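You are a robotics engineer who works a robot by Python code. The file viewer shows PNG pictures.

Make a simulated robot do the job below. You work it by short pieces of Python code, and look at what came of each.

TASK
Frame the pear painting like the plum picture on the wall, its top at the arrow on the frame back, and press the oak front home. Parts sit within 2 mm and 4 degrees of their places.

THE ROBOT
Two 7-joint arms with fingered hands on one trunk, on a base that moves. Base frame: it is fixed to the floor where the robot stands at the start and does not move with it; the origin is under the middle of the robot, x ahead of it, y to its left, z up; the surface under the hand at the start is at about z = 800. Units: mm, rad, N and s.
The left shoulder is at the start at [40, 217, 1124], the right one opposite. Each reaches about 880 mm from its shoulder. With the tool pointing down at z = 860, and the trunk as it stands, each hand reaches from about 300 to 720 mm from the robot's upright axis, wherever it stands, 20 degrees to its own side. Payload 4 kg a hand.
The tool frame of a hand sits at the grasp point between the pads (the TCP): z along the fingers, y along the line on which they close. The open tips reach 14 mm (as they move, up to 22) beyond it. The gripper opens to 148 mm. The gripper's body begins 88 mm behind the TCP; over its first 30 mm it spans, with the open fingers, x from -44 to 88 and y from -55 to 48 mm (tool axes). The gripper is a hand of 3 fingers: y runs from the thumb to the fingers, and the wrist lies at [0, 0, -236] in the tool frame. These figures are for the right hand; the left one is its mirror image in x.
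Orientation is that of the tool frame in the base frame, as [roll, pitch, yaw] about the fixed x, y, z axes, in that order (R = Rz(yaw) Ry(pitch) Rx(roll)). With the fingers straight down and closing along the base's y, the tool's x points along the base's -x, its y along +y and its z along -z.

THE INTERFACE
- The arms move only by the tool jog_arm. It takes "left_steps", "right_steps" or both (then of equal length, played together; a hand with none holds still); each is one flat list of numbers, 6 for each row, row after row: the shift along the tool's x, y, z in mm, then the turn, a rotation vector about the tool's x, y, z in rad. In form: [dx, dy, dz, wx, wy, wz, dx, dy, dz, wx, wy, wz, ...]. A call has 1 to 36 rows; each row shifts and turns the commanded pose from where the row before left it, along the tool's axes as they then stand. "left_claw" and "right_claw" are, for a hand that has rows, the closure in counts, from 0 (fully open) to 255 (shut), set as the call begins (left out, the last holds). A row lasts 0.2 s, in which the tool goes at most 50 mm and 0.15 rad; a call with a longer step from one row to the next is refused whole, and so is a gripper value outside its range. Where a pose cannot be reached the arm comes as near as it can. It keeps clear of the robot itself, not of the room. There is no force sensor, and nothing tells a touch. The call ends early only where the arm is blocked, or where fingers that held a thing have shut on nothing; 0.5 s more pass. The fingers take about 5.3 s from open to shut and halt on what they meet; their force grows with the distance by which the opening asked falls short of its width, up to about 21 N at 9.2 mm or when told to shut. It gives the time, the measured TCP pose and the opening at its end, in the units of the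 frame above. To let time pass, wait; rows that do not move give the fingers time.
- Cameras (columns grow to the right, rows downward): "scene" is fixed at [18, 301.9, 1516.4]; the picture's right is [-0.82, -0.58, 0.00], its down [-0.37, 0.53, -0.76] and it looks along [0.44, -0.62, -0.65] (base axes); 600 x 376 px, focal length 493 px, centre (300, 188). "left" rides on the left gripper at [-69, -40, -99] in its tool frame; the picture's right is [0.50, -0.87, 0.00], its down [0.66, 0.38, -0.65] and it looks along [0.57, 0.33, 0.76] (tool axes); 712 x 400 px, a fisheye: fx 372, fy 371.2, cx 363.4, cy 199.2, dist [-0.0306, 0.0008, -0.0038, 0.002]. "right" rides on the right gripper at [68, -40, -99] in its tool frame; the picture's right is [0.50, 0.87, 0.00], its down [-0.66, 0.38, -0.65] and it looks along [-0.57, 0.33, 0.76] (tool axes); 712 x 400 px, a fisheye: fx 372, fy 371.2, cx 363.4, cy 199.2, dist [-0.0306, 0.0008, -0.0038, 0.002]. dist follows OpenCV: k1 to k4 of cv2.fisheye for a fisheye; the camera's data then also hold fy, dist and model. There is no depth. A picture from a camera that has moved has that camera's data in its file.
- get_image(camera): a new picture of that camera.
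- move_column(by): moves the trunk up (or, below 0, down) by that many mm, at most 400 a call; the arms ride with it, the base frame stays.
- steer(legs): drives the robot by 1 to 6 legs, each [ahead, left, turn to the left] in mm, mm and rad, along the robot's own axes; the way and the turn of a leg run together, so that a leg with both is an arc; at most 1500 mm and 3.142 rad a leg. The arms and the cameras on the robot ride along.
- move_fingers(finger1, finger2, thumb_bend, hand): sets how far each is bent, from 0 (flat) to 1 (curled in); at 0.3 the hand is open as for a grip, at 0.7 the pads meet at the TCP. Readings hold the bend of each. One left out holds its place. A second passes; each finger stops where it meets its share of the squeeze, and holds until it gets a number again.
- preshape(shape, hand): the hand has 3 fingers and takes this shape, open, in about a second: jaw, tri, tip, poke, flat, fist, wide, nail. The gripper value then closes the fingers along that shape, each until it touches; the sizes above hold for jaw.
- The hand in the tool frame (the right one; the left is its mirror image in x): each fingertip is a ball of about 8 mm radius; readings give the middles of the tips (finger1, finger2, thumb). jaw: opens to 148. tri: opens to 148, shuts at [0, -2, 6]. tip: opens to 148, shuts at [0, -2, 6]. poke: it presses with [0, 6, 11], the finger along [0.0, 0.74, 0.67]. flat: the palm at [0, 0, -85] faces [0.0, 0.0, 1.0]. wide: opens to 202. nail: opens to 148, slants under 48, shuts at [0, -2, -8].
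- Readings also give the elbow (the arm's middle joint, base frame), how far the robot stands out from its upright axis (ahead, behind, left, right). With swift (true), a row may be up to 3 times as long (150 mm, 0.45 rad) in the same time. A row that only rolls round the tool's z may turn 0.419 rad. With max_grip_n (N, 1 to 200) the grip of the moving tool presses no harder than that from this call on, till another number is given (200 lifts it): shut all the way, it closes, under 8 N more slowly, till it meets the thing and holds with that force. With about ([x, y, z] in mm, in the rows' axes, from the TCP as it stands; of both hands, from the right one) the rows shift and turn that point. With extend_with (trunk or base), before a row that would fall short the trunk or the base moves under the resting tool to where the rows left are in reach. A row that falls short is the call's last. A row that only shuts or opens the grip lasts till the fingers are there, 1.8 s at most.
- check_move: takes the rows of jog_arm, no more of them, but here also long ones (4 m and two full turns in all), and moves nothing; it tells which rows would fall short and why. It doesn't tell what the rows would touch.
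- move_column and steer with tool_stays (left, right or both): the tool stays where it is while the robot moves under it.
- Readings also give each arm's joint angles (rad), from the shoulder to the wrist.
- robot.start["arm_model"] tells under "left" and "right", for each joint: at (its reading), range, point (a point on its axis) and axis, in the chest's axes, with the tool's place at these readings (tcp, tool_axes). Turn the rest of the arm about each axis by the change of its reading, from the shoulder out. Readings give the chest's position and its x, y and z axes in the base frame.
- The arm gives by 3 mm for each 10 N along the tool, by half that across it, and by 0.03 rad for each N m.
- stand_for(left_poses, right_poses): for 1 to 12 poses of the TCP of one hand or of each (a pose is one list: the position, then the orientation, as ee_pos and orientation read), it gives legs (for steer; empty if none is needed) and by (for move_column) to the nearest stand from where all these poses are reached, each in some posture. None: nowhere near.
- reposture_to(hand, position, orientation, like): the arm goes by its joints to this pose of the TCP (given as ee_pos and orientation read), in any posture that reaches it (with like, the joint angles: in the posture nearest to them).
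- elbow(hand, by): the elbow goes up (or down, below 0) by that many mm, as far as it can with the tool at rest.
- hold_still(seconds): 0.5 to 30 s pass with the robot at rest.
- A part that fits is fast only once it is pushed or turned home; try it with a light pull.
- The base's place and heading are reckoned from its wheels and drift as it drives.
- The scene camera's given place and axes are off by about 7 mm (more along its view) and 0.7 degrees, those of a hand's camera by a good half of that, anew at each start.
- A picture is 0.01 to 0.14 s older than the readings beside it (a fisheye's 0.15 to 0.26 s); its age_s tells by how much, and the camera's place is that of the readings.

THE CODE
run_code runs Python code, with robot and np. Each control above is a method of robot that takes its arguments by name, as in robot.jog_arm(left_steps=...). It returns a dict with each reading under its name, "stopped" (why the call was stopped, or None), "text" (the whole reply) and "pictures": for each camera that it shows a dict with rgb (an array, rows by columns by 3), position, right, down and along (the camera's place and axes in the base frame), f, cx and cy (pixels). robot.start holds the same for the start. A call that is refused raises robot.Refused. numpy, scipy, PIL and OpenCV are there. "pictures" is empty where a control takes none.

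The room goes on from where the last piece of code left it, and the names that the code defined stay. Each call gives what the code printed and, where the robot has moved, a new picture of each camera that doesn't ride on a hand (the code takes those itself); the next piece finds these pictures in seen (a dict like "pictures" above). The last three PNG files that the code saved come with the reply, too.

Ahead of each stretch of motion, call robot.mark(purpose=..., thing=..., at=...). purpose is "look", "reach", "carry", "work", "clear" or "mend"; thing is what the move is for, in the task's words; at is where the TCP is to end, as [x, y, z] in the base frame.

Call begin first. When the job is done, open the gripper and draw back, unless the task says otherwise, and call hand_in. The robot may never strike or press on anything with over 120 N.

Request:
begin()

```text
The code runs in /workdir/runs/start0.
time_s: 0.0
left_ee_pos: [449.8, -46.9, 1135.0]
left_orientation: [-3.137, 0.002, -3.14]
left_finger_gap: 147.9
left_shape: jaw
left_bend: [0.3, 0.3, 0.3]
left_fingertips: [[-71.4, 41.2, 5.4], [71.0, 41.4, 6.0], [0.4, -81.5, 5.4]]
left_joint angles: [2.065, 0.07, -1.48, 1.346, -1.908, 2.234, -1.016]
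left_elbow: [362.5, 214.0, 1301.7]
right_ee_pos: [325.4, -486.5, 1129.8]
right_orientation: [3.139, 0.0, -3.141]
right_finger_gap: 148.1
right_shape: jaw
right_bend: [0.3, 0.3, 0.3]
right_fingertips: [[71.0, 41.4, 6.1], [-70.6, 41.1, 6.2], [0.0, -81.8, 6.0]]
right_joint angles: [0.119, 2.162, 0.08, 1.773, -1.616, 2.005, 1.119]
right_elbow: [44.3, -516.9, 1330.3]
trunk travel left (down, up): [-294.0, 211.0]
robot x, y, heading: [-1.8, 1.8, -0.003]
stands out: [545.0, 276.0, 279.0, 595.0]
chest position: [3.8, -1.7, 1123.7]
chest axes: [[1.0, 0.0, -0.0035], [0.0, 1.0, 0.0022], [0.0035, -0.0022, 1.0]]
at 0 s; pictures: scene
```

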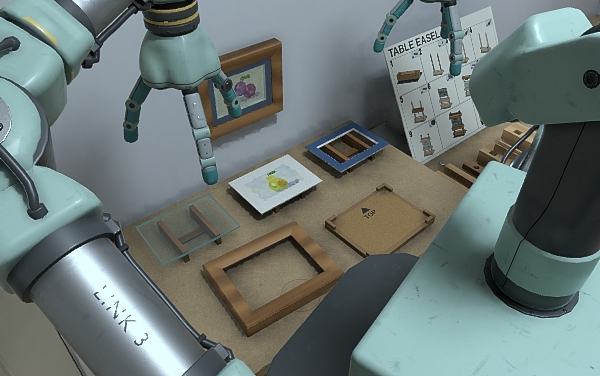

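```python
from PIL import Image
import cv2, json
print(robot.start.keys())
print(robot.start['text'] if 'text' in robot.start else '')
P={}
for c in ['scene','left','right']:
    r=robot.get_image(camera=c)
    p=r['pictures'][c]; P[c]=p
    print(c,{k:v for k,v in p.items() if k!='rgb'})
    im=Image.fromarray(p['rgb']); 
    s=3 if c=='scene' else 2
    im.resize((im.width*s,im.height*s),Image.LANCZOS).save(f'{c}0.png')
print(robot.start['arm_model'])
```

```text
dict_keys(['stopped', 'text', 'time_s', 'left_ee_pos', 'left_orientation', 'left_finger_gap', 'left_shape', 'left_bend', 'left_fingertips', 'left_joint angles', 'left_elbow', 'right_ee_pos', 'right_orientation', 'right_finger_gap', 'right_shape', 'right_bend', 'right_fingertips', 'right_joint angles', 'right_elbow', 'trunk travel left (down, up)', 'robot x, y, heading', 'stands out', 'chest position', 'chest axes', 'pictures', 'arm_model'])
time_s: 0.0
left_ee_pos: [449.8, -46.9, 1135.0]
left_orientation: [-3.137, 0.002, -3.14]
left_finger_gap: 147.9
left_shape: jaw
left_bend: [0.3, 0.3, 0.3]
left_fingertips: [[-71.4, 41.2, 5.4], [71.0, 41.4, 6.0], [0.4, -81.5, 5.4]]
left_joint angles: [2.065, 0.07, -1.48, 1.346, -1.908, 2.234, -1.016]
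left_elbow: [362.5, 214.0, 1301.7]
right_ee_pos: [325.4, -486.5, 1129.8]
right_orientation: [3.139, 0.0, -3.141]
right_finger_gap: 148.1
right_shape: jaw
right_bend: [0.3, 0.3, 0.3]
right_fingertips: [[71.0, 41.4, 6.1], [-70.6, 41.1, 6.2], [0.0, -81.8, 6.0]]
right_joint angles: [0.119, 2.162, 0.08, 1.773, -1.616, 2.005, 1.119]
right_elbow: [44.3, -516.9, 1330.3]
trunk travel left (down, up): [-294.0, 211.0]
robot x, y, heading: [-1.8, 1.8, -0.003]
stands out: [545.0, 276.0, 279.0, 595.0]
chest position: [3.8, -1.7, 1123.7]
chest axes: [[1.0, 0.0, -0.0035], [0.0, 1.0, 0.0022], [0.0035, -0.0022, 1.0]]
scene {'position': array([  18. ,  301.9, 1516.4]), 'right': array([-0.8167, -0.5771,  0.    ]), 'down': array([-0.3747,  0.5302, -0.7606]), 'along': array([ 0.4389, -0.6211, -0.6493]), 'f': 493.0, 'cx': 300.0, 'cy': 188.0, 'age_s': 0.069}
left {'position': array([ 519. ,  -86.9, 1232.8]), 'right': array([-0.4972, -0.8677,  0.0017]), 'down': array([-0.6557,  0.377 ,  0.6542]), 'along': array([-0.5683,  0.3241, -0.7563]), 'f': 372.0, 'cx': 363.4, 'cy': 199.2, 'fy': 371.2, 'dist': array([-0.0306,  0.0008, -0.0038,  0.002 ]), 'model': 'fisheye', 'age_s': 0.212}
right {'position': array([ 255.5, -525.8, 1229.7]), 'right': array([-0.5001,  0.866 ,  0.0035]), 'down': array([0.6565, 0.3764, 0.6538]), 'along': array([ 0.5648,  0.3293, -0.7567]), 'f': 372.0, 'cx': 363.4, 'cy': 199.2, 'fy': 371.2, 'dist': array([-0.0306,  0.0008, -0.0038,  0.002 ]), 'model': 'fisheye', 'age_s': 0.227}
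{'left': {'at': [2.0656, 0.06929, -1.47969, 1.346, -1.90799, 2.23472, -1.01631], 'range': [[-1.15192, 2.96706], [-0.40143, 2.56563], [-2.56563, 2.56563], [0.03491, 2.51327], [-2.86234, 2.86234], [-2.86234, 2.86234], [-3.00197, 3.00197]], 'point': [[36.1, 148.8, 0.6], [36.1, 219.0, 0.5], [132.1, 226.7, 52.7], [356.7, 214.8, 178.0], [401.1, 138.9, 210.6], [441.1, -41.1, 251.8], [441.5, -41.4, 196.8]], 'axis': [[0.0, -1.0, 0.0022], [-0.4779, 0.0019, 0.8784], [-0.8763, -0.0703, -0.4766], [0.4814, -0.0926, -0.8716], [-0.2121, 0.9525, -0.2184], [0.4509, 0.7399, 0.4991], [-0.0064, 0.0053, 1.0]], 'slides': [False, False, False, False, False, False, False], 'tcp': [442.7, -42.3, 16.2], 'tool_axes': [[-1.0, -0.0025, -0.0064], [-0.0024, 1.0, -0.0053], [0.0064, -0.0053, -1.0]]}, 'right': {'at': [0.11851, 2.16264, 0.07994, 1.77291, -1.61635, 2.00573, 1.11876], 'range': [[-1.15192, 2.96706], [-0.40143, 2.56563], [-2.56563, 2.56563], [0.03491, 2.51327], [-2.86234, 2.86234], [-2.86234, 2.86234], [-3.00197, 3.00197]], 'point': [[36.1, -144.0, 1.3], [36.1, -214.1, 1.4], [28.7, -304.9, 62.3], [40.8, -515.5, 209.9], [131.4, -520.9, 233.8], [315.6, -481.2, 247.3], [315.9, -481.3, 192.3]], 'axis': [[0.0, -1.0, 0.0022], [-0.9926, -0.0003, -0.1216], [-0.0678, -0.8287, 0.5555], [-0.1798, 0.5578, 0.8102], [0.975, 0.2104, 0.0715], [0.3818, 0.7778, -0.4993], [0.0063, -0.002, -1.0]], 'slides': [False, False, False, False, False, False, False], 'tcp': [317.1, -481.6, 11.6], 'tool_axes': [[-1.0, 0.0005, -0.0063], [0.0005, 1.0, -0.002], [0.0063, -0.002, -1.0]]}}
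at 0 s; pictures: scene0.png, left0.png, right0.png
```

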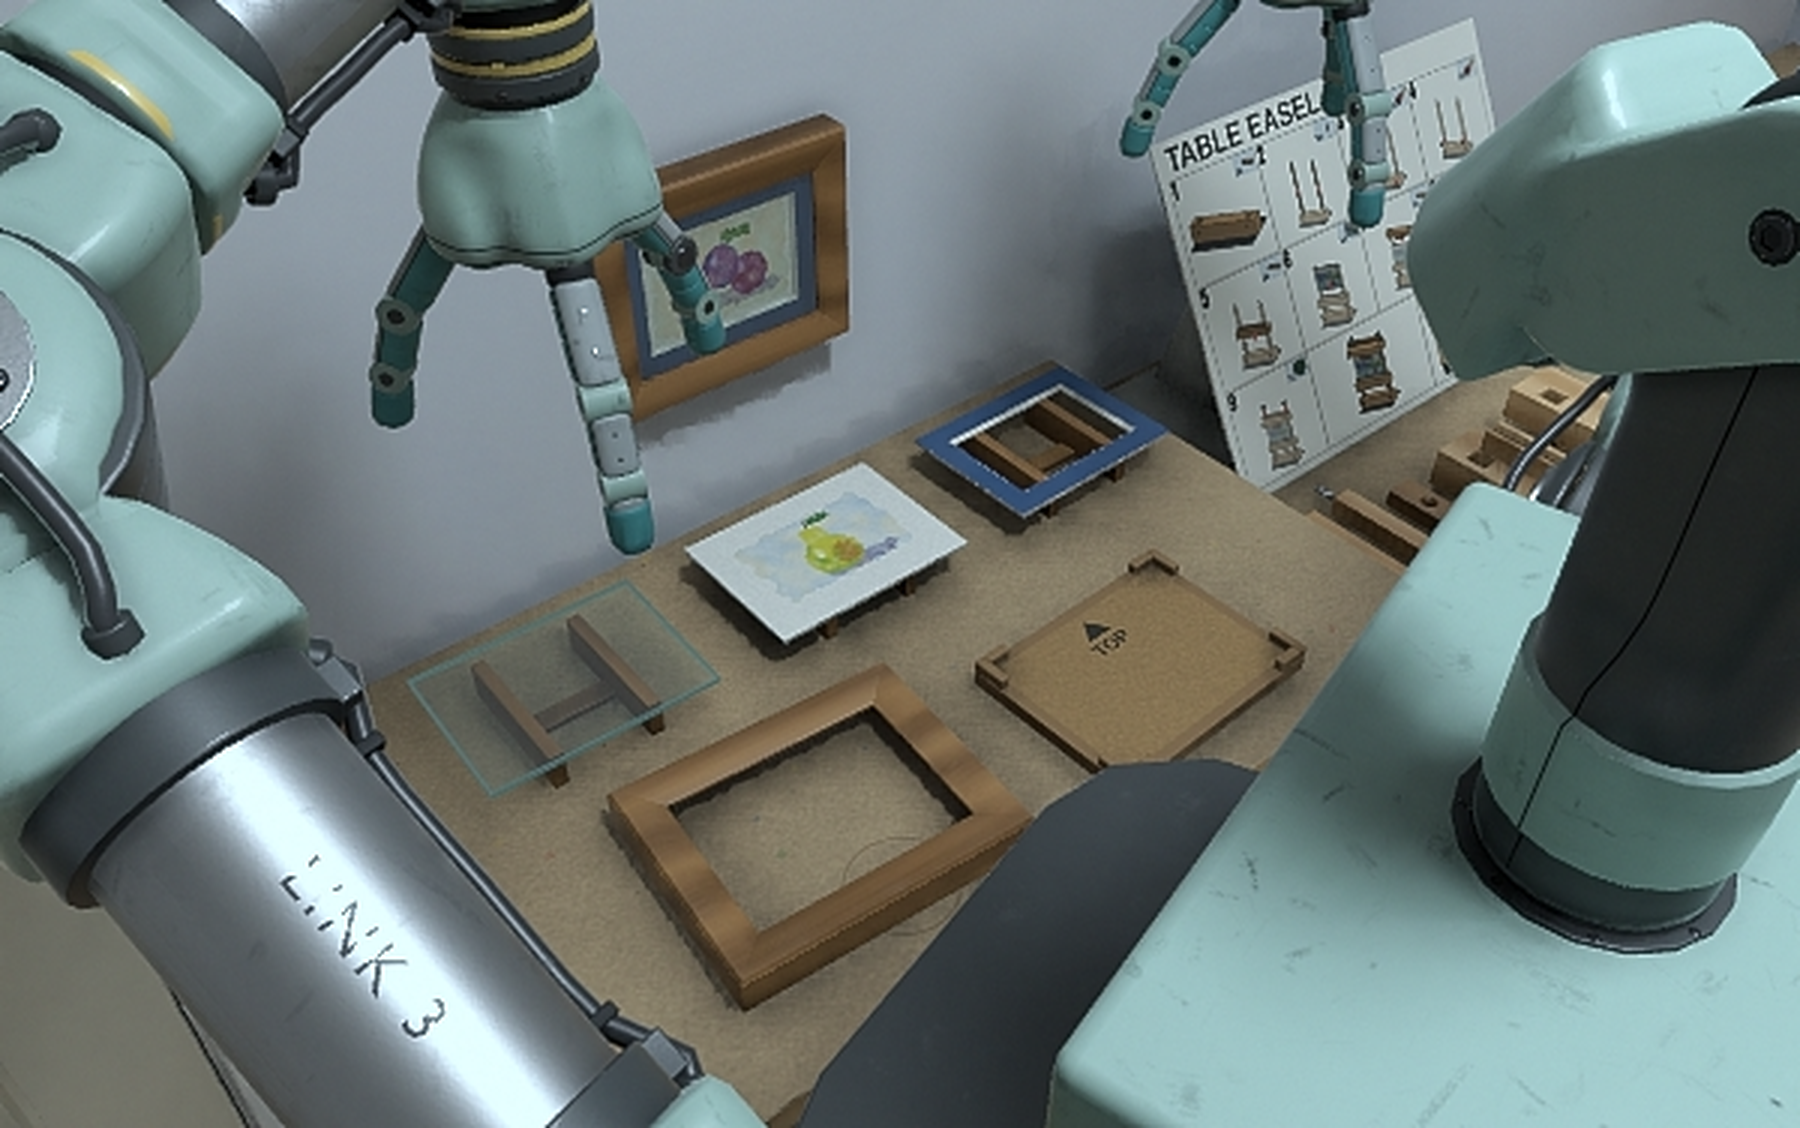

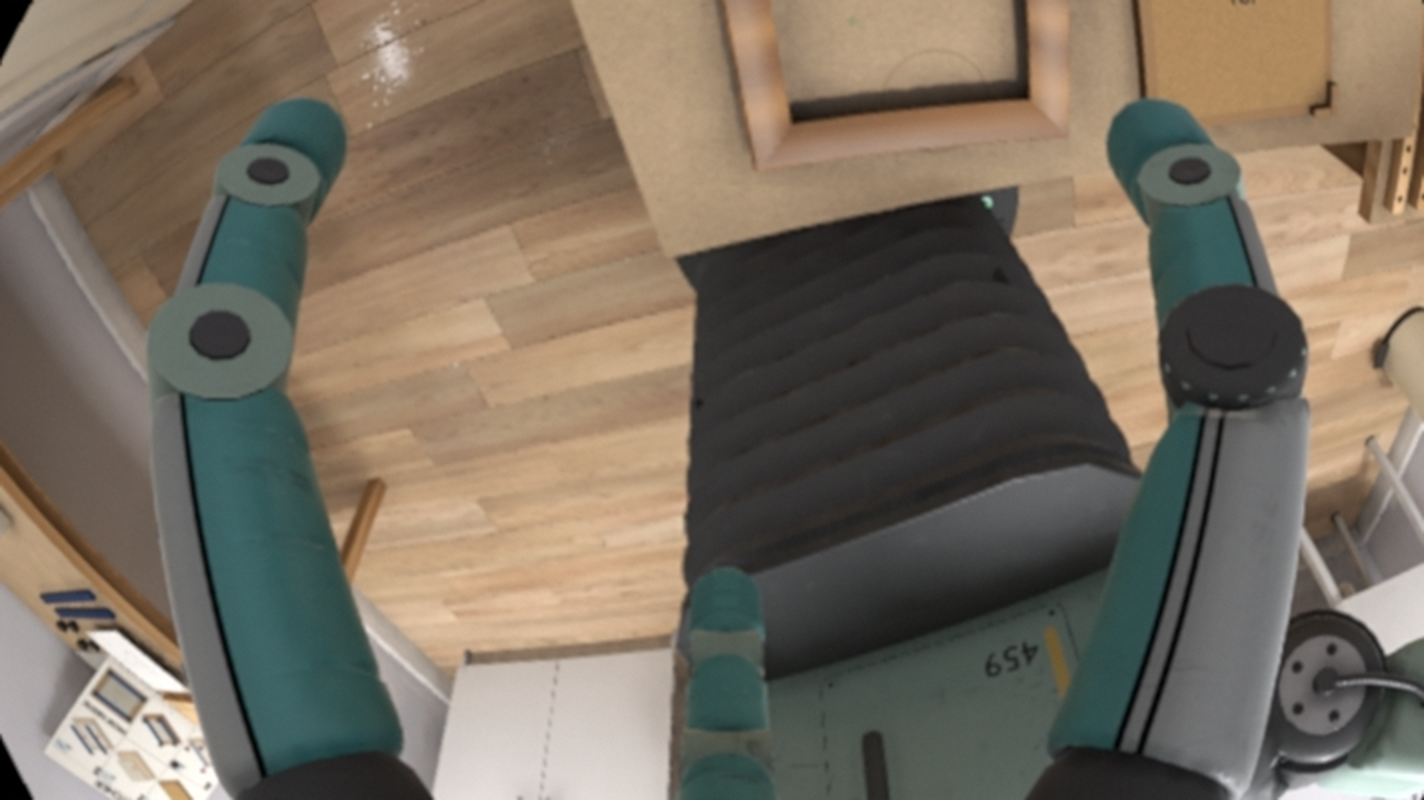

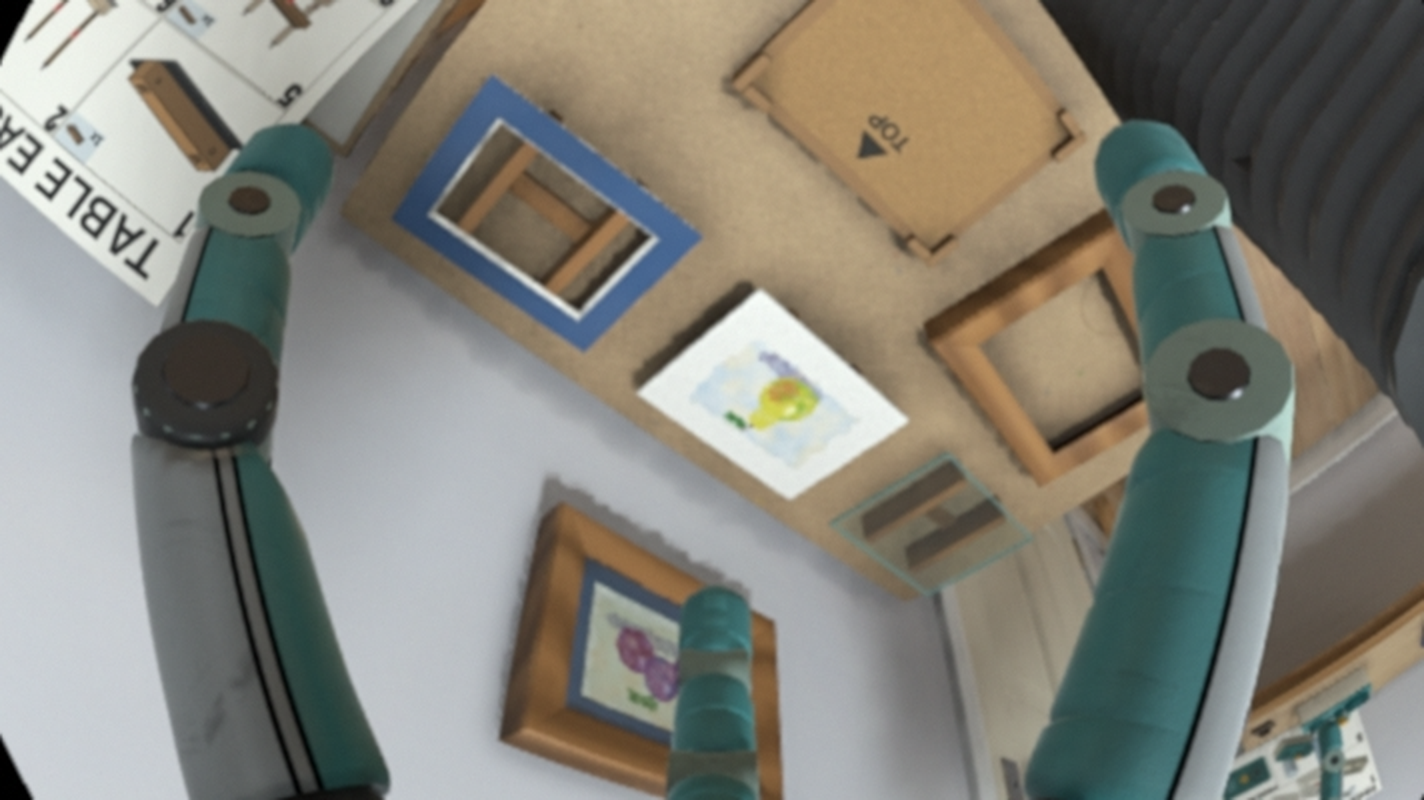

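```python
def grab(c,n=6):
    acc=[];p=None
    for i in range(n):
        p=robot.get_image(camera=c)['pictures'][c]; acc.append(p['rgb'].astype(np.float32))
    p=dict(p); p['std']=float(np.std(acc,axis=0).mean()); p['rgb']=np.mean(acc,axis=0)
    return p
def zoom(p,box,s,name,grid=10,gamma=1.0,pts=None,lines=None):
    from PIL import ImageDraw
    x0,y0,x1,y1=box
    a=np.clip(p['rgb'],0,255)
    a=(255*(a/255)**gamma).astype(np.uint8)
    im=Image.fromarray(a).crop(box).resize(((x1-x0)*s,(y1-y0)*s),Image.BICUBIC)
    d=ImageDraw.Draw(im)
    f=lambda u,v:((u-x0+0.5)*s,(v-y0+0.5)*s)
    if grid:
        for x in range((x0//grid+1)*grid,x1,grid):
            X=(x-x0+0.5)*s; d.line([(X,0),(X,8)],fill=(255,255,0)); d.text((X+2,8),str(x),fill=(255,255,0))
            for y in range((y0//grid+1)*grid,y1,grid):
                Y=(y-y0+0.5)*s; d.ellipse([X-1,Y-1,X+1,Y+1],fill=(255,255,0))
        for y in range((y0//grid+1)*grid,y1,grid):
            Y=(y-y0+0.5)*s; d.line([(0,Y),(8,Y)],fill=(255,255,0)); d.text((10,Y-5),str(y),fill=(255,255,0))
    if pts is not None:
        for u,v in pts:
            X,Y=f(u,v); d.line([(X-5,Y),(X+5,Y)],fill=(255,0,0)); d.line([(X,Y-5),(X,Y+5)],fill=(255,0,0))
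    if lines is not None:
        for L in lines:
            d.line([f(u,v) for u,v in L],fill=(255,0,0))
    im.save(name)
P0={c:grab(c,8) for c in ['scene','left','right']}
print([P0[c]['std'] for c in P0])
zoom(P0['scene'],(295,110,445,265),8,'a.png')
zoom(P0['scene'],(125,145,330,275),7,'b.png')
zoom(P0['scene'],(190,210,360,345),8,'c.png')
```

```text
[0.6875109672546387, 5.240274906158447, 5.799696445465088]
at 0 s; pictures: a.png, b.png, c.png
```

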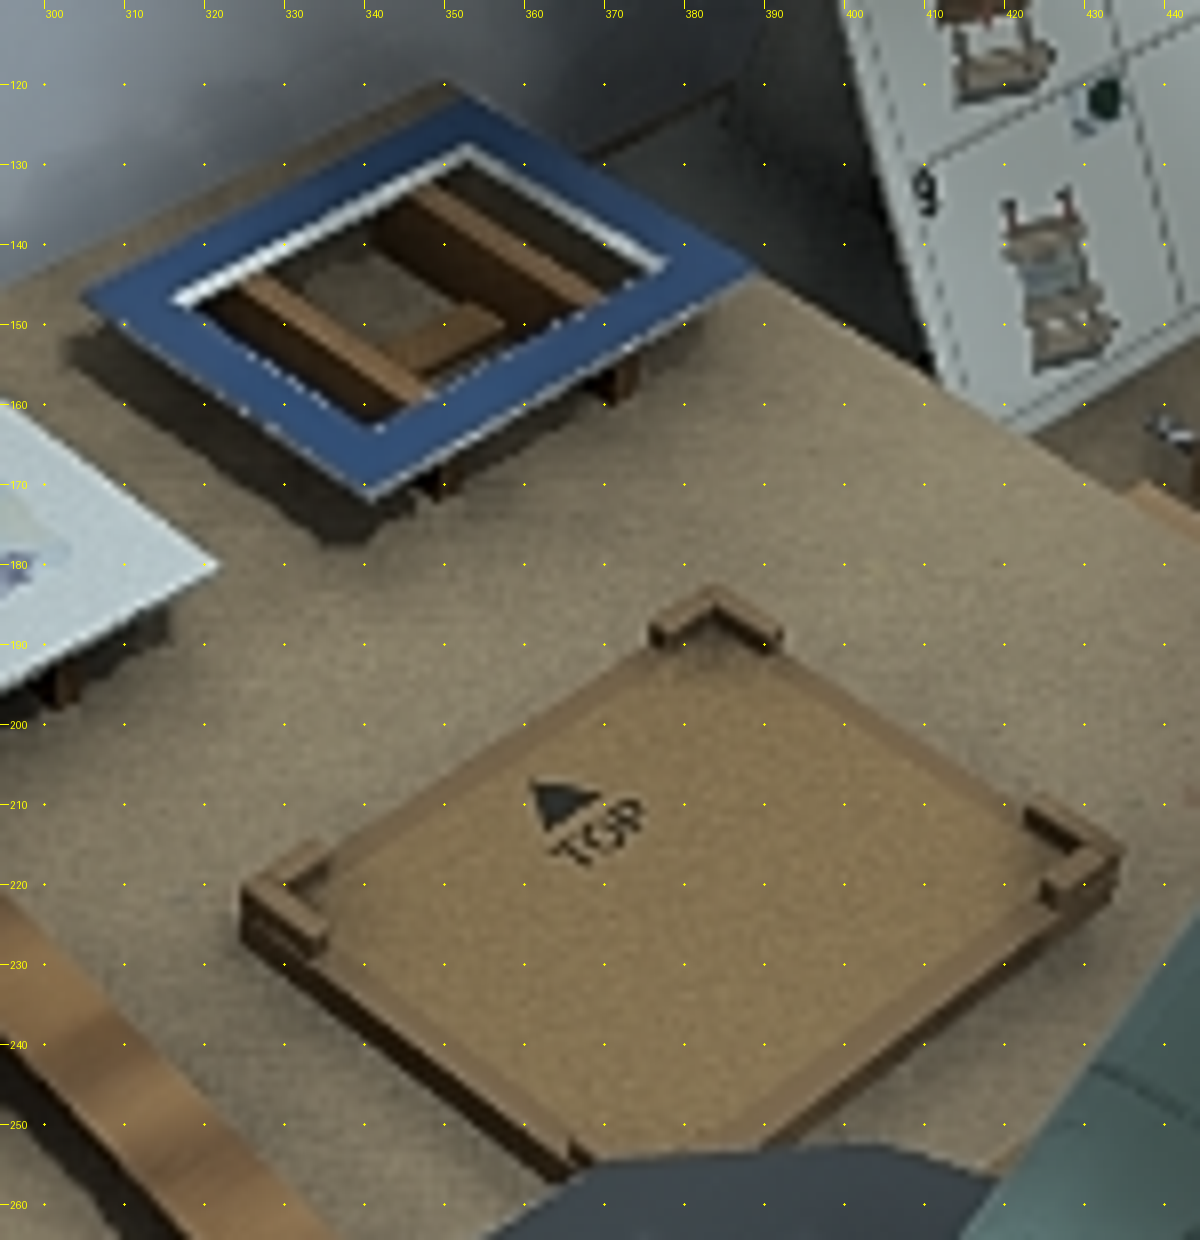

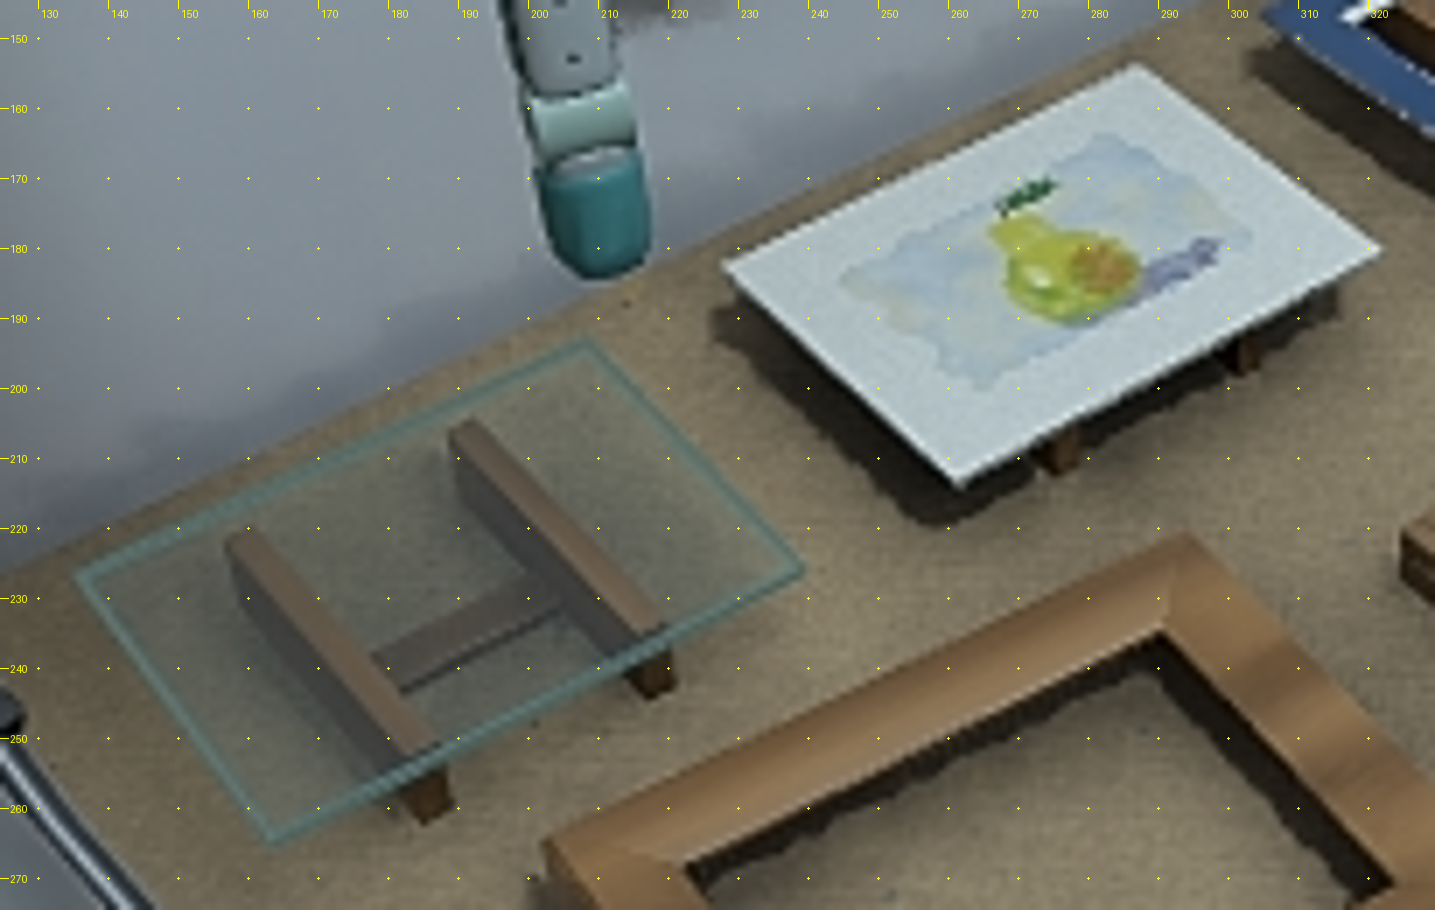

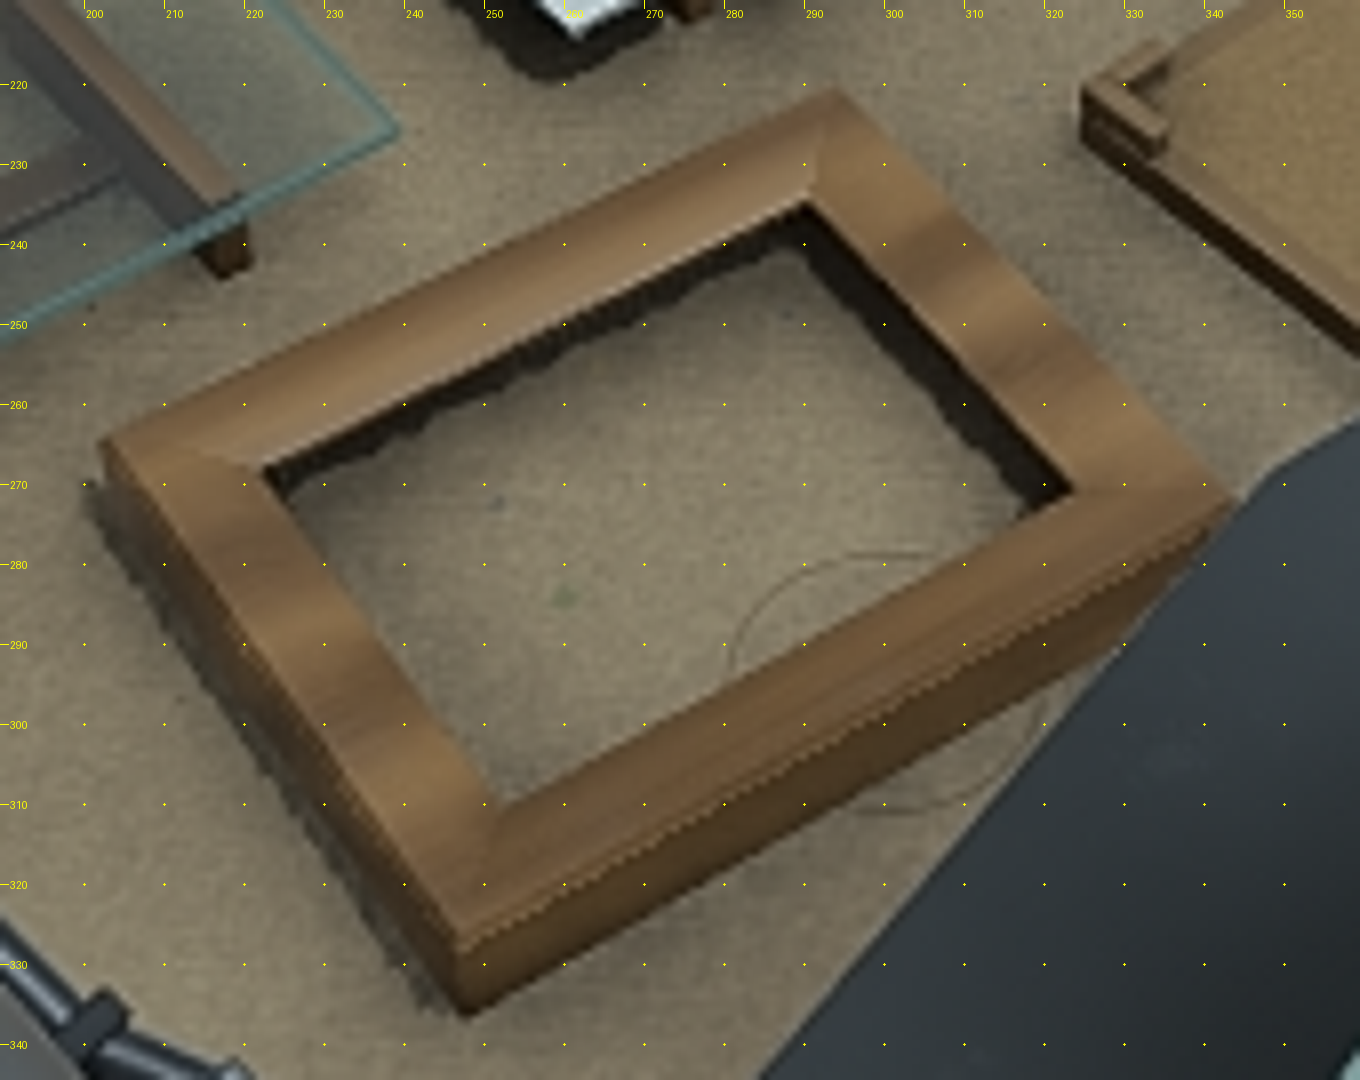

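```python
zoom(P0['right'],(165,25,375,190),7,'a.png')
zoom(P0['right'],(355,0,555,145),7,'b.png')
zoom(P0['right'],(305,95,585,310),5,'c.png')
```

```text
at 0 s; pictures: a.png, b.png, c.png
```

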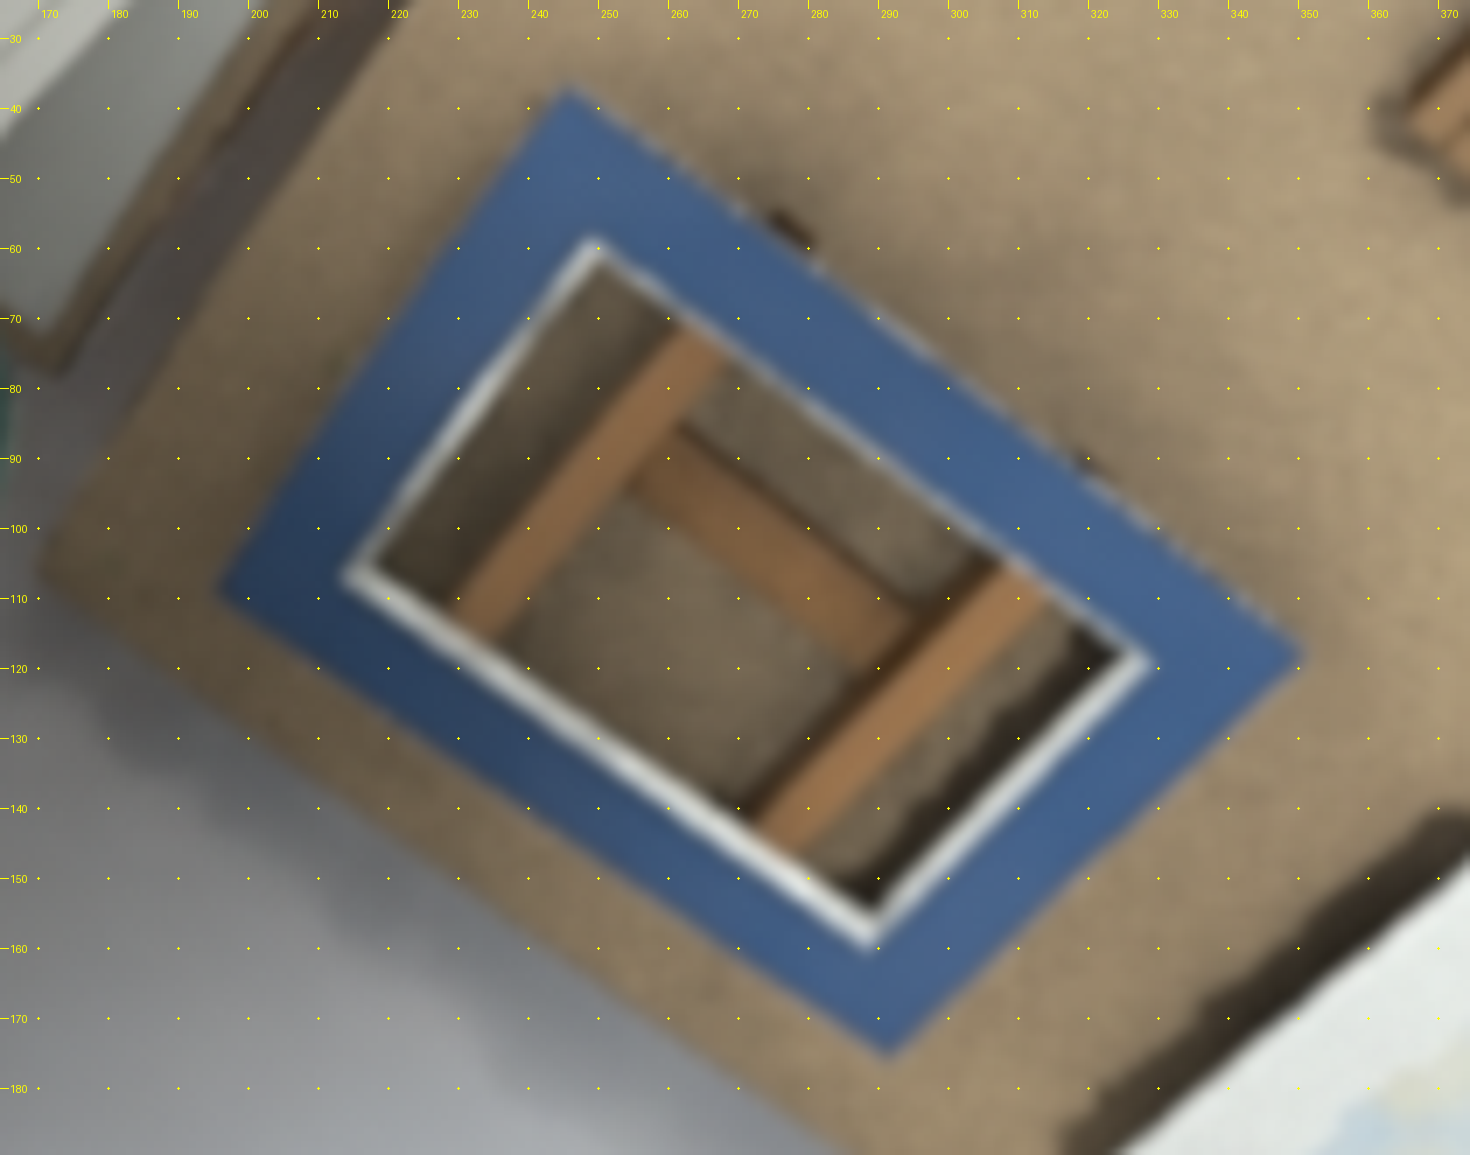

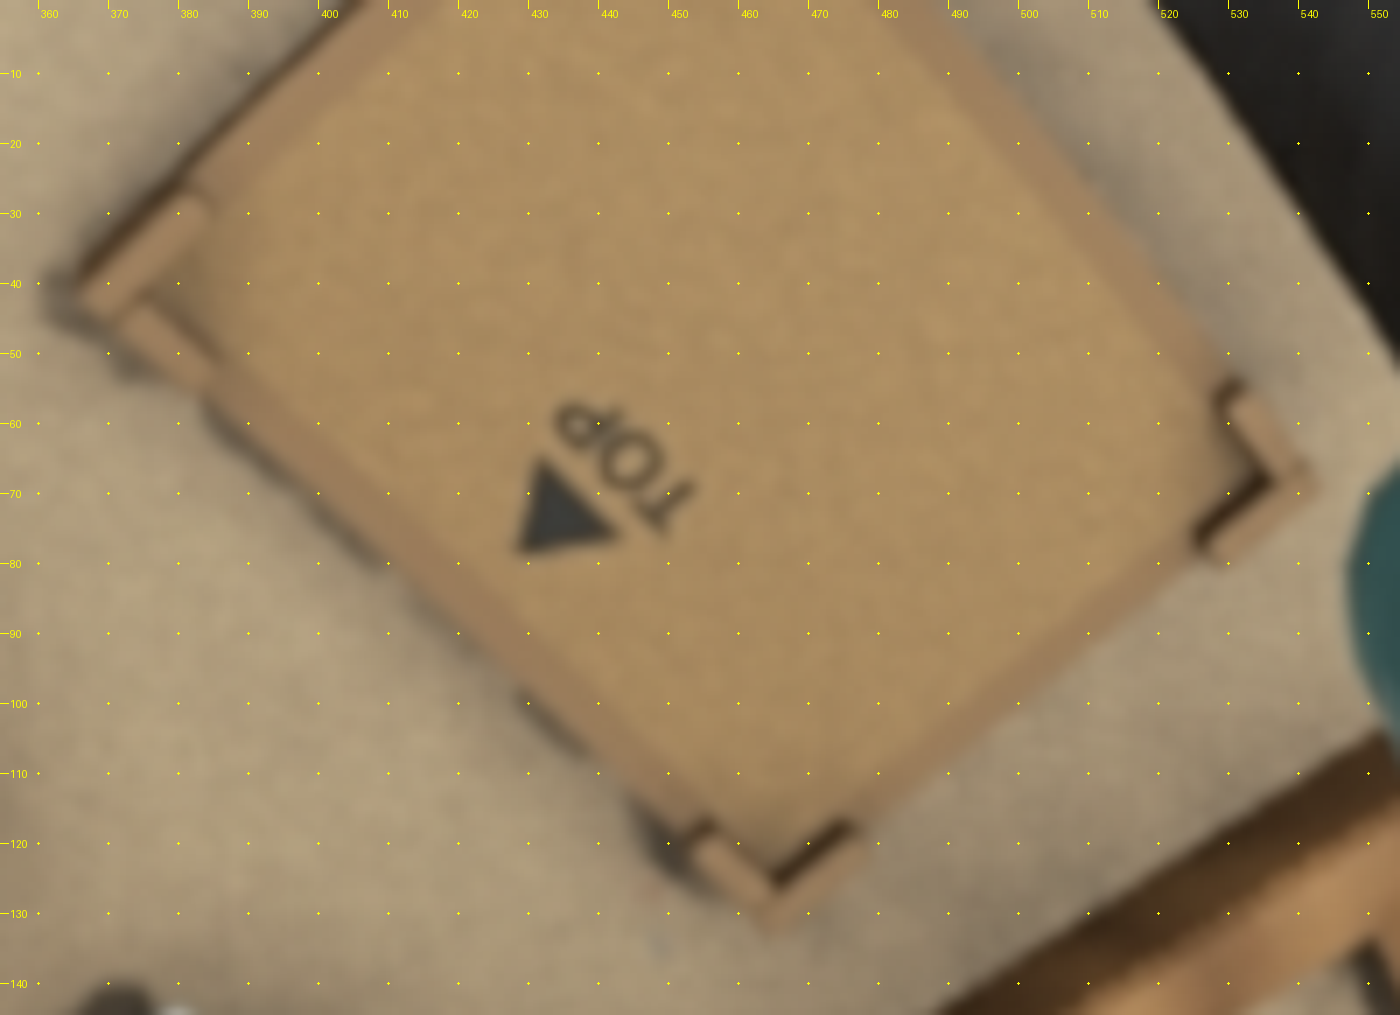

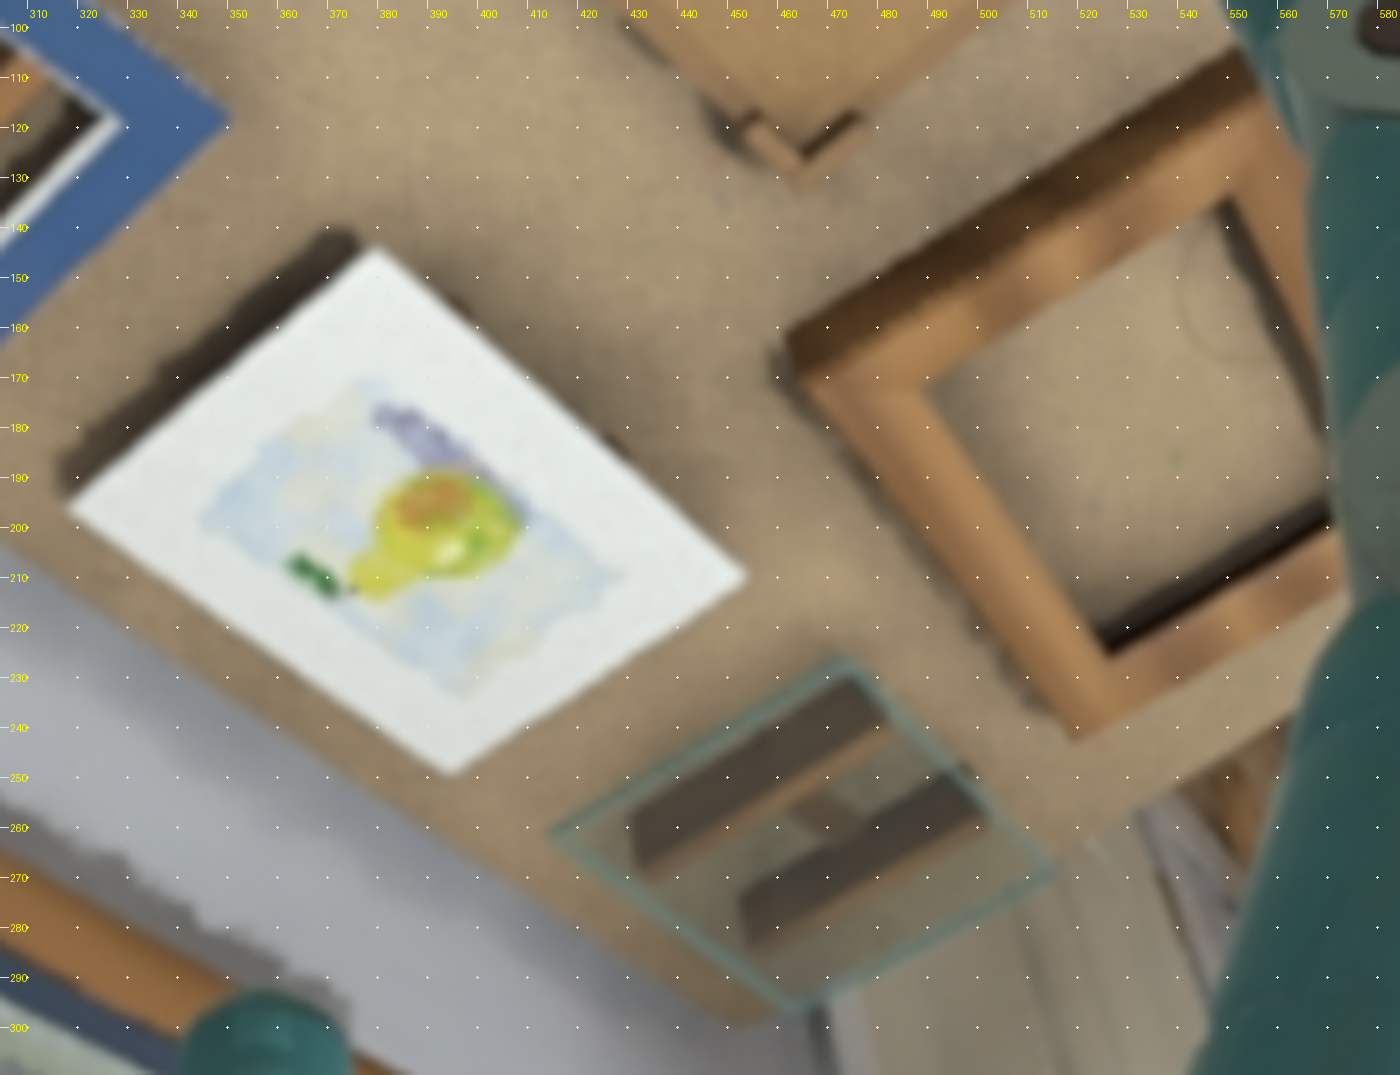

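```python
zoom(P0['left'],(340,0,712,140),4,'a.png')
zoom(P0['right'],(235,230,405,400),6,'b.png')
zoom(P0['scene'],(185,25,300,150),9,'c.png')
```

```text
at 0 s; pictures: a.png, b.png, c.png
```

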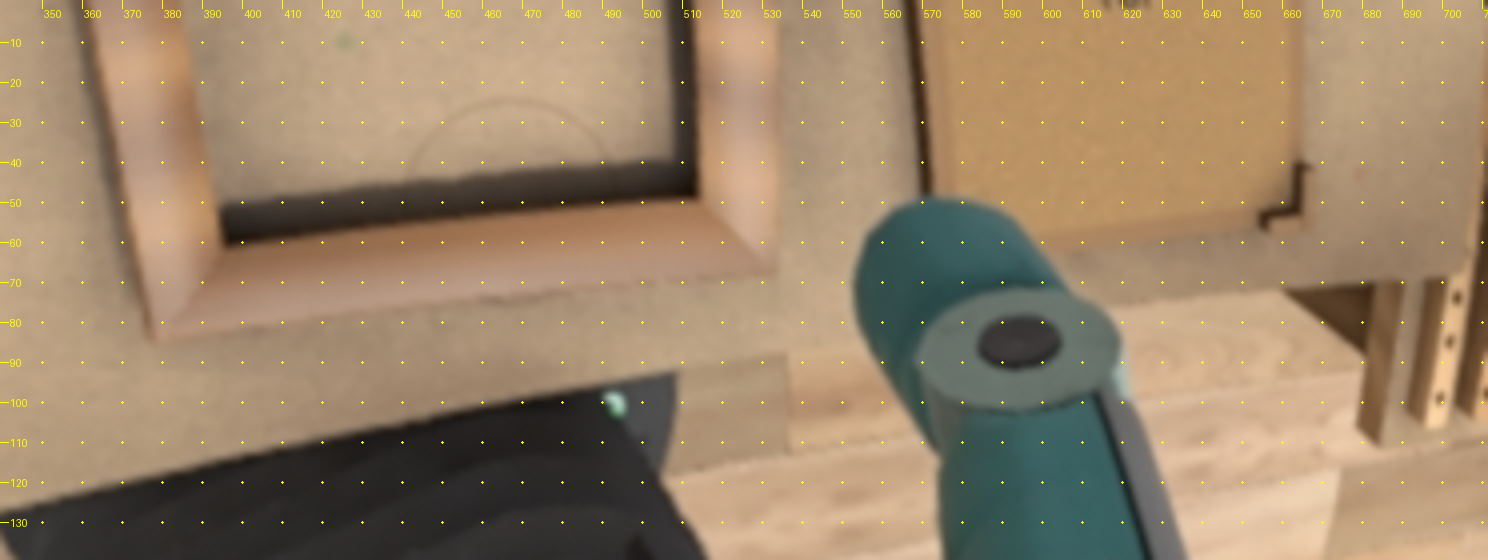

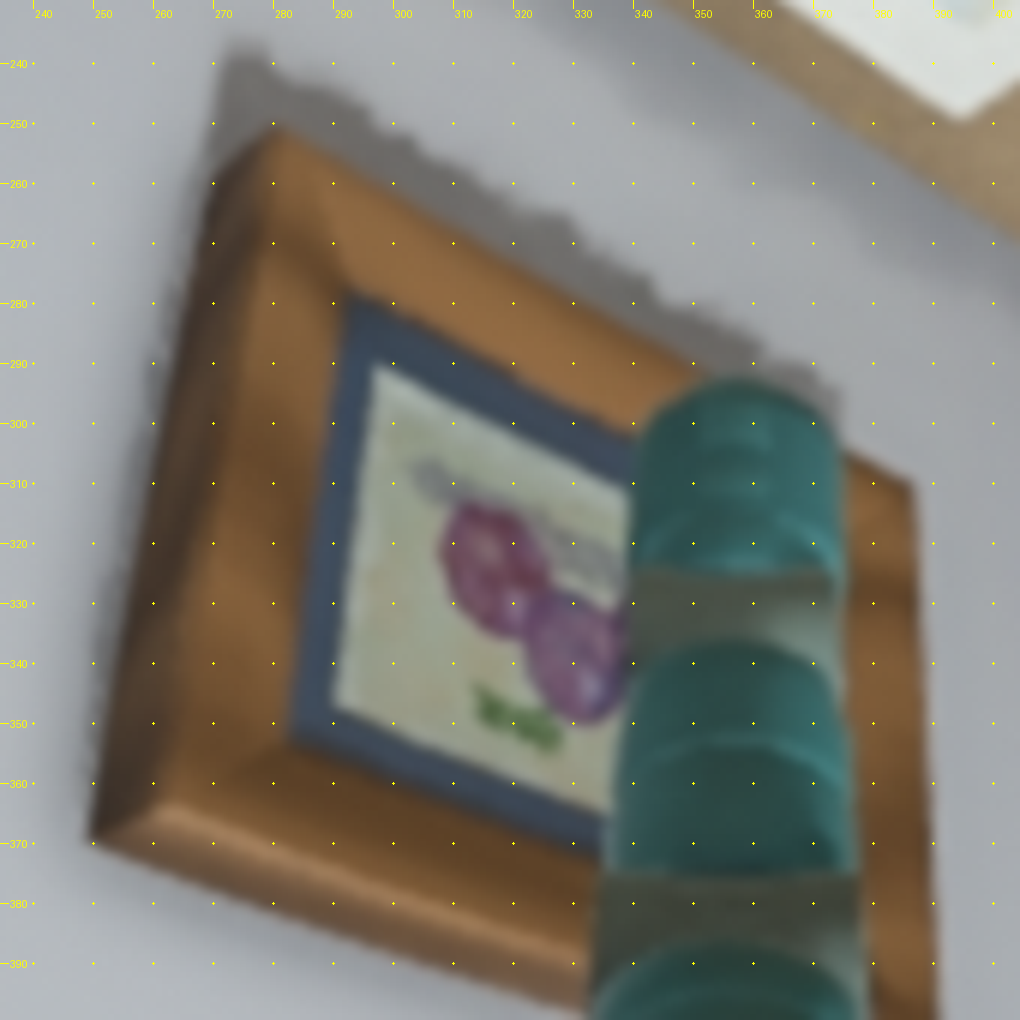

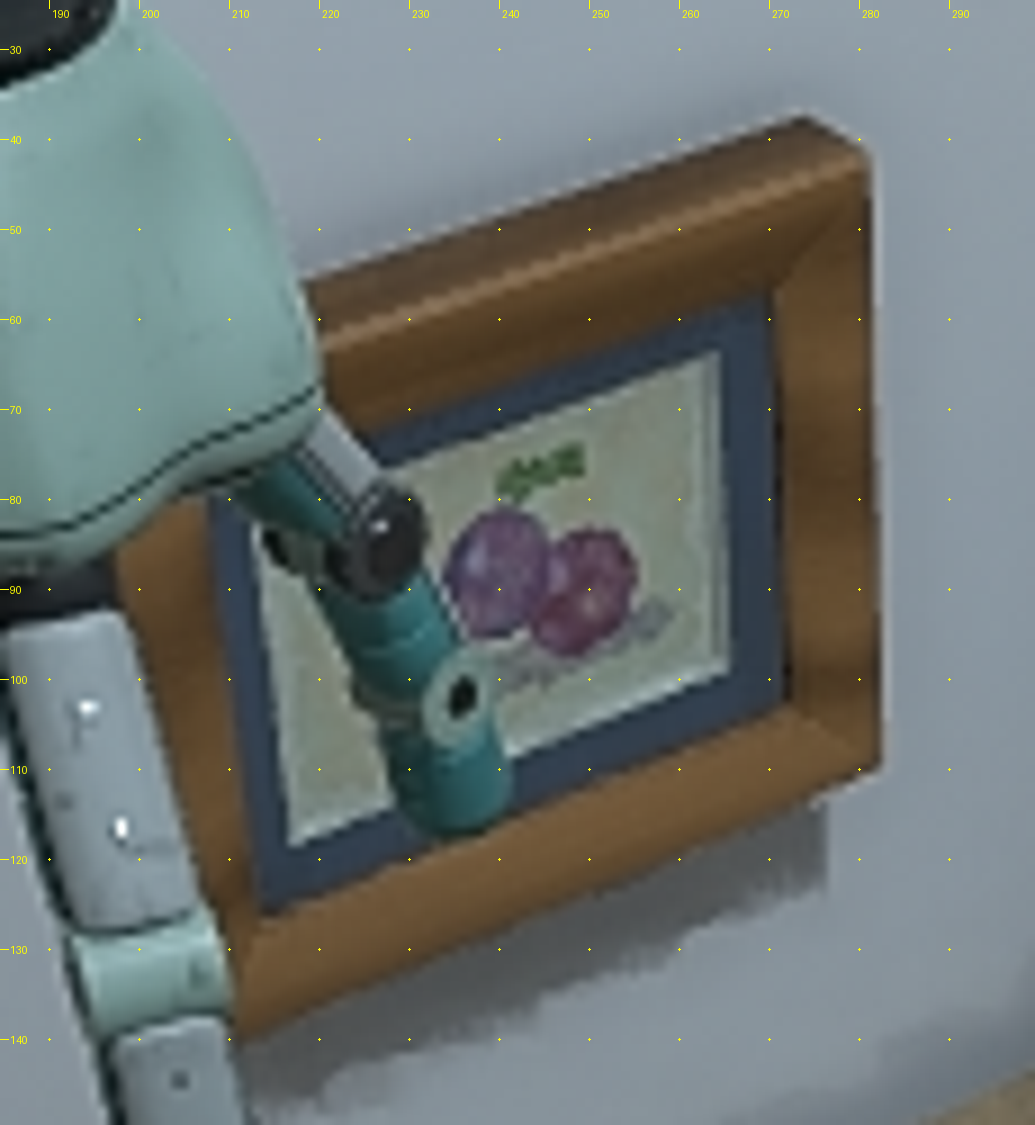

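```python
from scipy.spatial.transform import Rotation as Rot
from scipy.optimize import least_squares
np.set_printoptions(precision=2,suppress=True,linewidth=160)
def camR(p):
    R=np.array([p['right'],p['down'],p['along']],float).T
    U,_,V=np.linalg.svd(R); return U@V
def proj(p,X):
    X=np.atleast_2d(X); c=(X-p['position'])@camR(p)
    if p.get('model')=='fisheye':
        r=np.hypot(c[:,0],c[:,1]); th=np.arctan2(r,c[:,2]); k=p['dist']
        td=th*(1+k[0]*th**2+k[1]*th**4+k[2]*th**6+k[3]*th**8)
        s=td/np.maximum(r,1e-9)
        return np.c_[p['f']*c[:,0]*s+p['cx'],p['fy']*c[:,1]*s+p['cy']]
    return np.c_[p['f']*c[:,0]/c[:,2]+p['cx'],p['f']*c[:,1]/c[:,2]+p['cy']]
def ray(p,uv):
    uv=np.atleast_2d(np.array(uv,float))
    x=(uv[:,0]-p['cx'])/p['f']; y=(uv[:,1]-p['cy'])/p.get('fy',p['f'])
    if p.get('model')=='fisheye':
        td=np.hypot(x,y); th=td.copy(); k=p['dist']
        for i in range(20): th=td/(1+k[0]*th**2+k[1]*th**4+k[2]*th**6+k[3]*th**8)
        s=np.sin(th)/np.maximum(td,1e-9); c=np.c_[x*s,y*s,np.cos(th)]
    else:
        c=np.c_[x,y,np.ones_like(x)]; c/=np.linalg.norm(c,axis=1)[:,None]
    return c@camR(p).T
def onz(p,uv,z):
    d=ray(p,uv); t=(z-p['position'][2])/d[:,2]; return p['position']+d*t[:,None]
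def tri(obs):
    A=np.zeros((3,3));b=np.zeros(3)
    for p,uv in obs:
        d=ray(p,uv)[0]; M=np.eye(3)-np.outer(d,d); A+=M; b+=M@p['position']
    X=np.linalg.solve(A,b)
    return X,[float(np.linalg.norm(np.cross(X-p['position'],ray(p,uv)[0]))) for p,uv in obs]
# corners order: far-left, far-right, near-right, near-left
S={'mat':[(304.3,146.7),(352.6,121.5),(389,143),(340.8,171.3)],
   'paint':[(227.3,182.2),(286.8,153.3),(322,180),(261.3,214)],
   'glass':[(135.2,226.7),(208,192.6),(239.6,225.7),(163.3,265)],
   'back':[(324.6,220.5),(383.5,182.6),(435,215.8),None],
   'front':[(201.6,264.6),(294,220.3),(344.5,271.5),(246.5,328.5)],
   'frontin':[(222,268),(290.3,234.5),(323.7,270.7),(252.5,310.5)],
   'arrow':[(360.5,207),(369.8,209),(363,213.6),None],'dot':[(260,284.2),None,None,None]}
Rr={'mat':[(291.4,176),(195,108.7),(245.6,36.5),(351.4,118)],
   'paint':[(394.5,250),(317.4,196.3),(379.7,143.3),(454.4,209.6)],
   'glass':[(463.5,298),(413.5,261.2),(473.5,225.4),(516.5,269.3)],
   'back':[(464.7,133),(365.5,41.5),None,(543.5,69)],
   'front':[(520,243.3),(464.5,171),None,None],
   'frontin':[(526.6,226),(489.5,172),(550.7,133.5),None],
   'arrow':[(428,78.7),(431.8,64.4),(443.7,76.4),None],'dot':[(540,185.8),None,None,None]}
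Ll={'front':[None,None,(533.5,67.5),(377,85.5)],'frontin':[None,None,(514,48.7),(395.5,61)],'back':[None,None,(666,56.5),None],'dot':[(425.7,9.7),None,None,None]}
for k in S:
    print(k)
    for i in range(4):
        obs=[(P0[c],D[k][i]) for c,D in (('scene',S),('right',Rr),('left',Ll)) if k in D and D[k][i] is not None]
        if len(obs)>1:
            X,e=tri(obs); print('  ',i,X,np.round(e,1))
```

```text
mat
   0 [ 547.38 -461.93  850.8 ] [2.3 2.3]
   1 [ 505.65 -607.95  858.37] [2.7 2.7]
   2 [ 395.78 -583.24  854.3 ] [5.3 5.3]
   3 [ 434.18 -435.12  848.98] [4.4 4.4]
paint
   0 [ 607.45 -264.95  847.18] [0.2 0.2]
   1 [ 563.55 -417.26  850.67] [0.9 0.9]
   2 [ 450.37 -387.82  847.31] [2.7 2.7]
   3 [ 493.38 -234.57  842.6 ] [2.5 2.5]
glass
   0 [666.15 -65.27 842.99] [0.1 0.1]
   1 [ 620.01 -219.15  843.49] [0.5 0.5]
   2 [ 506.33 -185.07  841.33] [1.1 1.1]
   3 [552.52 -30.97 840.97] [0.7 0.7]
back
   0 [ 387.19 -299.29  833.7 ] [4.2 4.2]
   1 [ 347.17 -466.38  837.6 ] [6. 6.]
   2 [ 215.58 -447.26  811.47] [9.6 9.6]
front
   0 [502.09 -74.39 835.2 ] [1.2 1.2]
   1 [ 434.27 -262.62  836.31] [3. 3.]
   2 [ 288.46 -207.87  823.94] [8.3 8.3]
   3 [356.02 -18.49 826.32] [5. 5.]
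frontin
   0 [468.87 -91.72 831.47] [1. 1.]
   1 [ 418.21 -228.53  834.03] [2.7 2.7]
   2 [ 323.06 -188.88  825.59] [8.8 2.9 7. ]
   3 [371.89 -52.15 823.07] [5.4 5.4]
arrow
   0 [ 352.44 -379.96  828.08] [5.1 5.1]
   1 [ 334.75 -386.35  827.24] [5.7 5.7]
   2 [ 339.32 -366.03  827.67] [5.8 5.8]
dot
   0 [ 406.75 -112.17  805.81] [6.6 0.8 6.1]
at 0 s; pictures: none, as the robot has not moved
```

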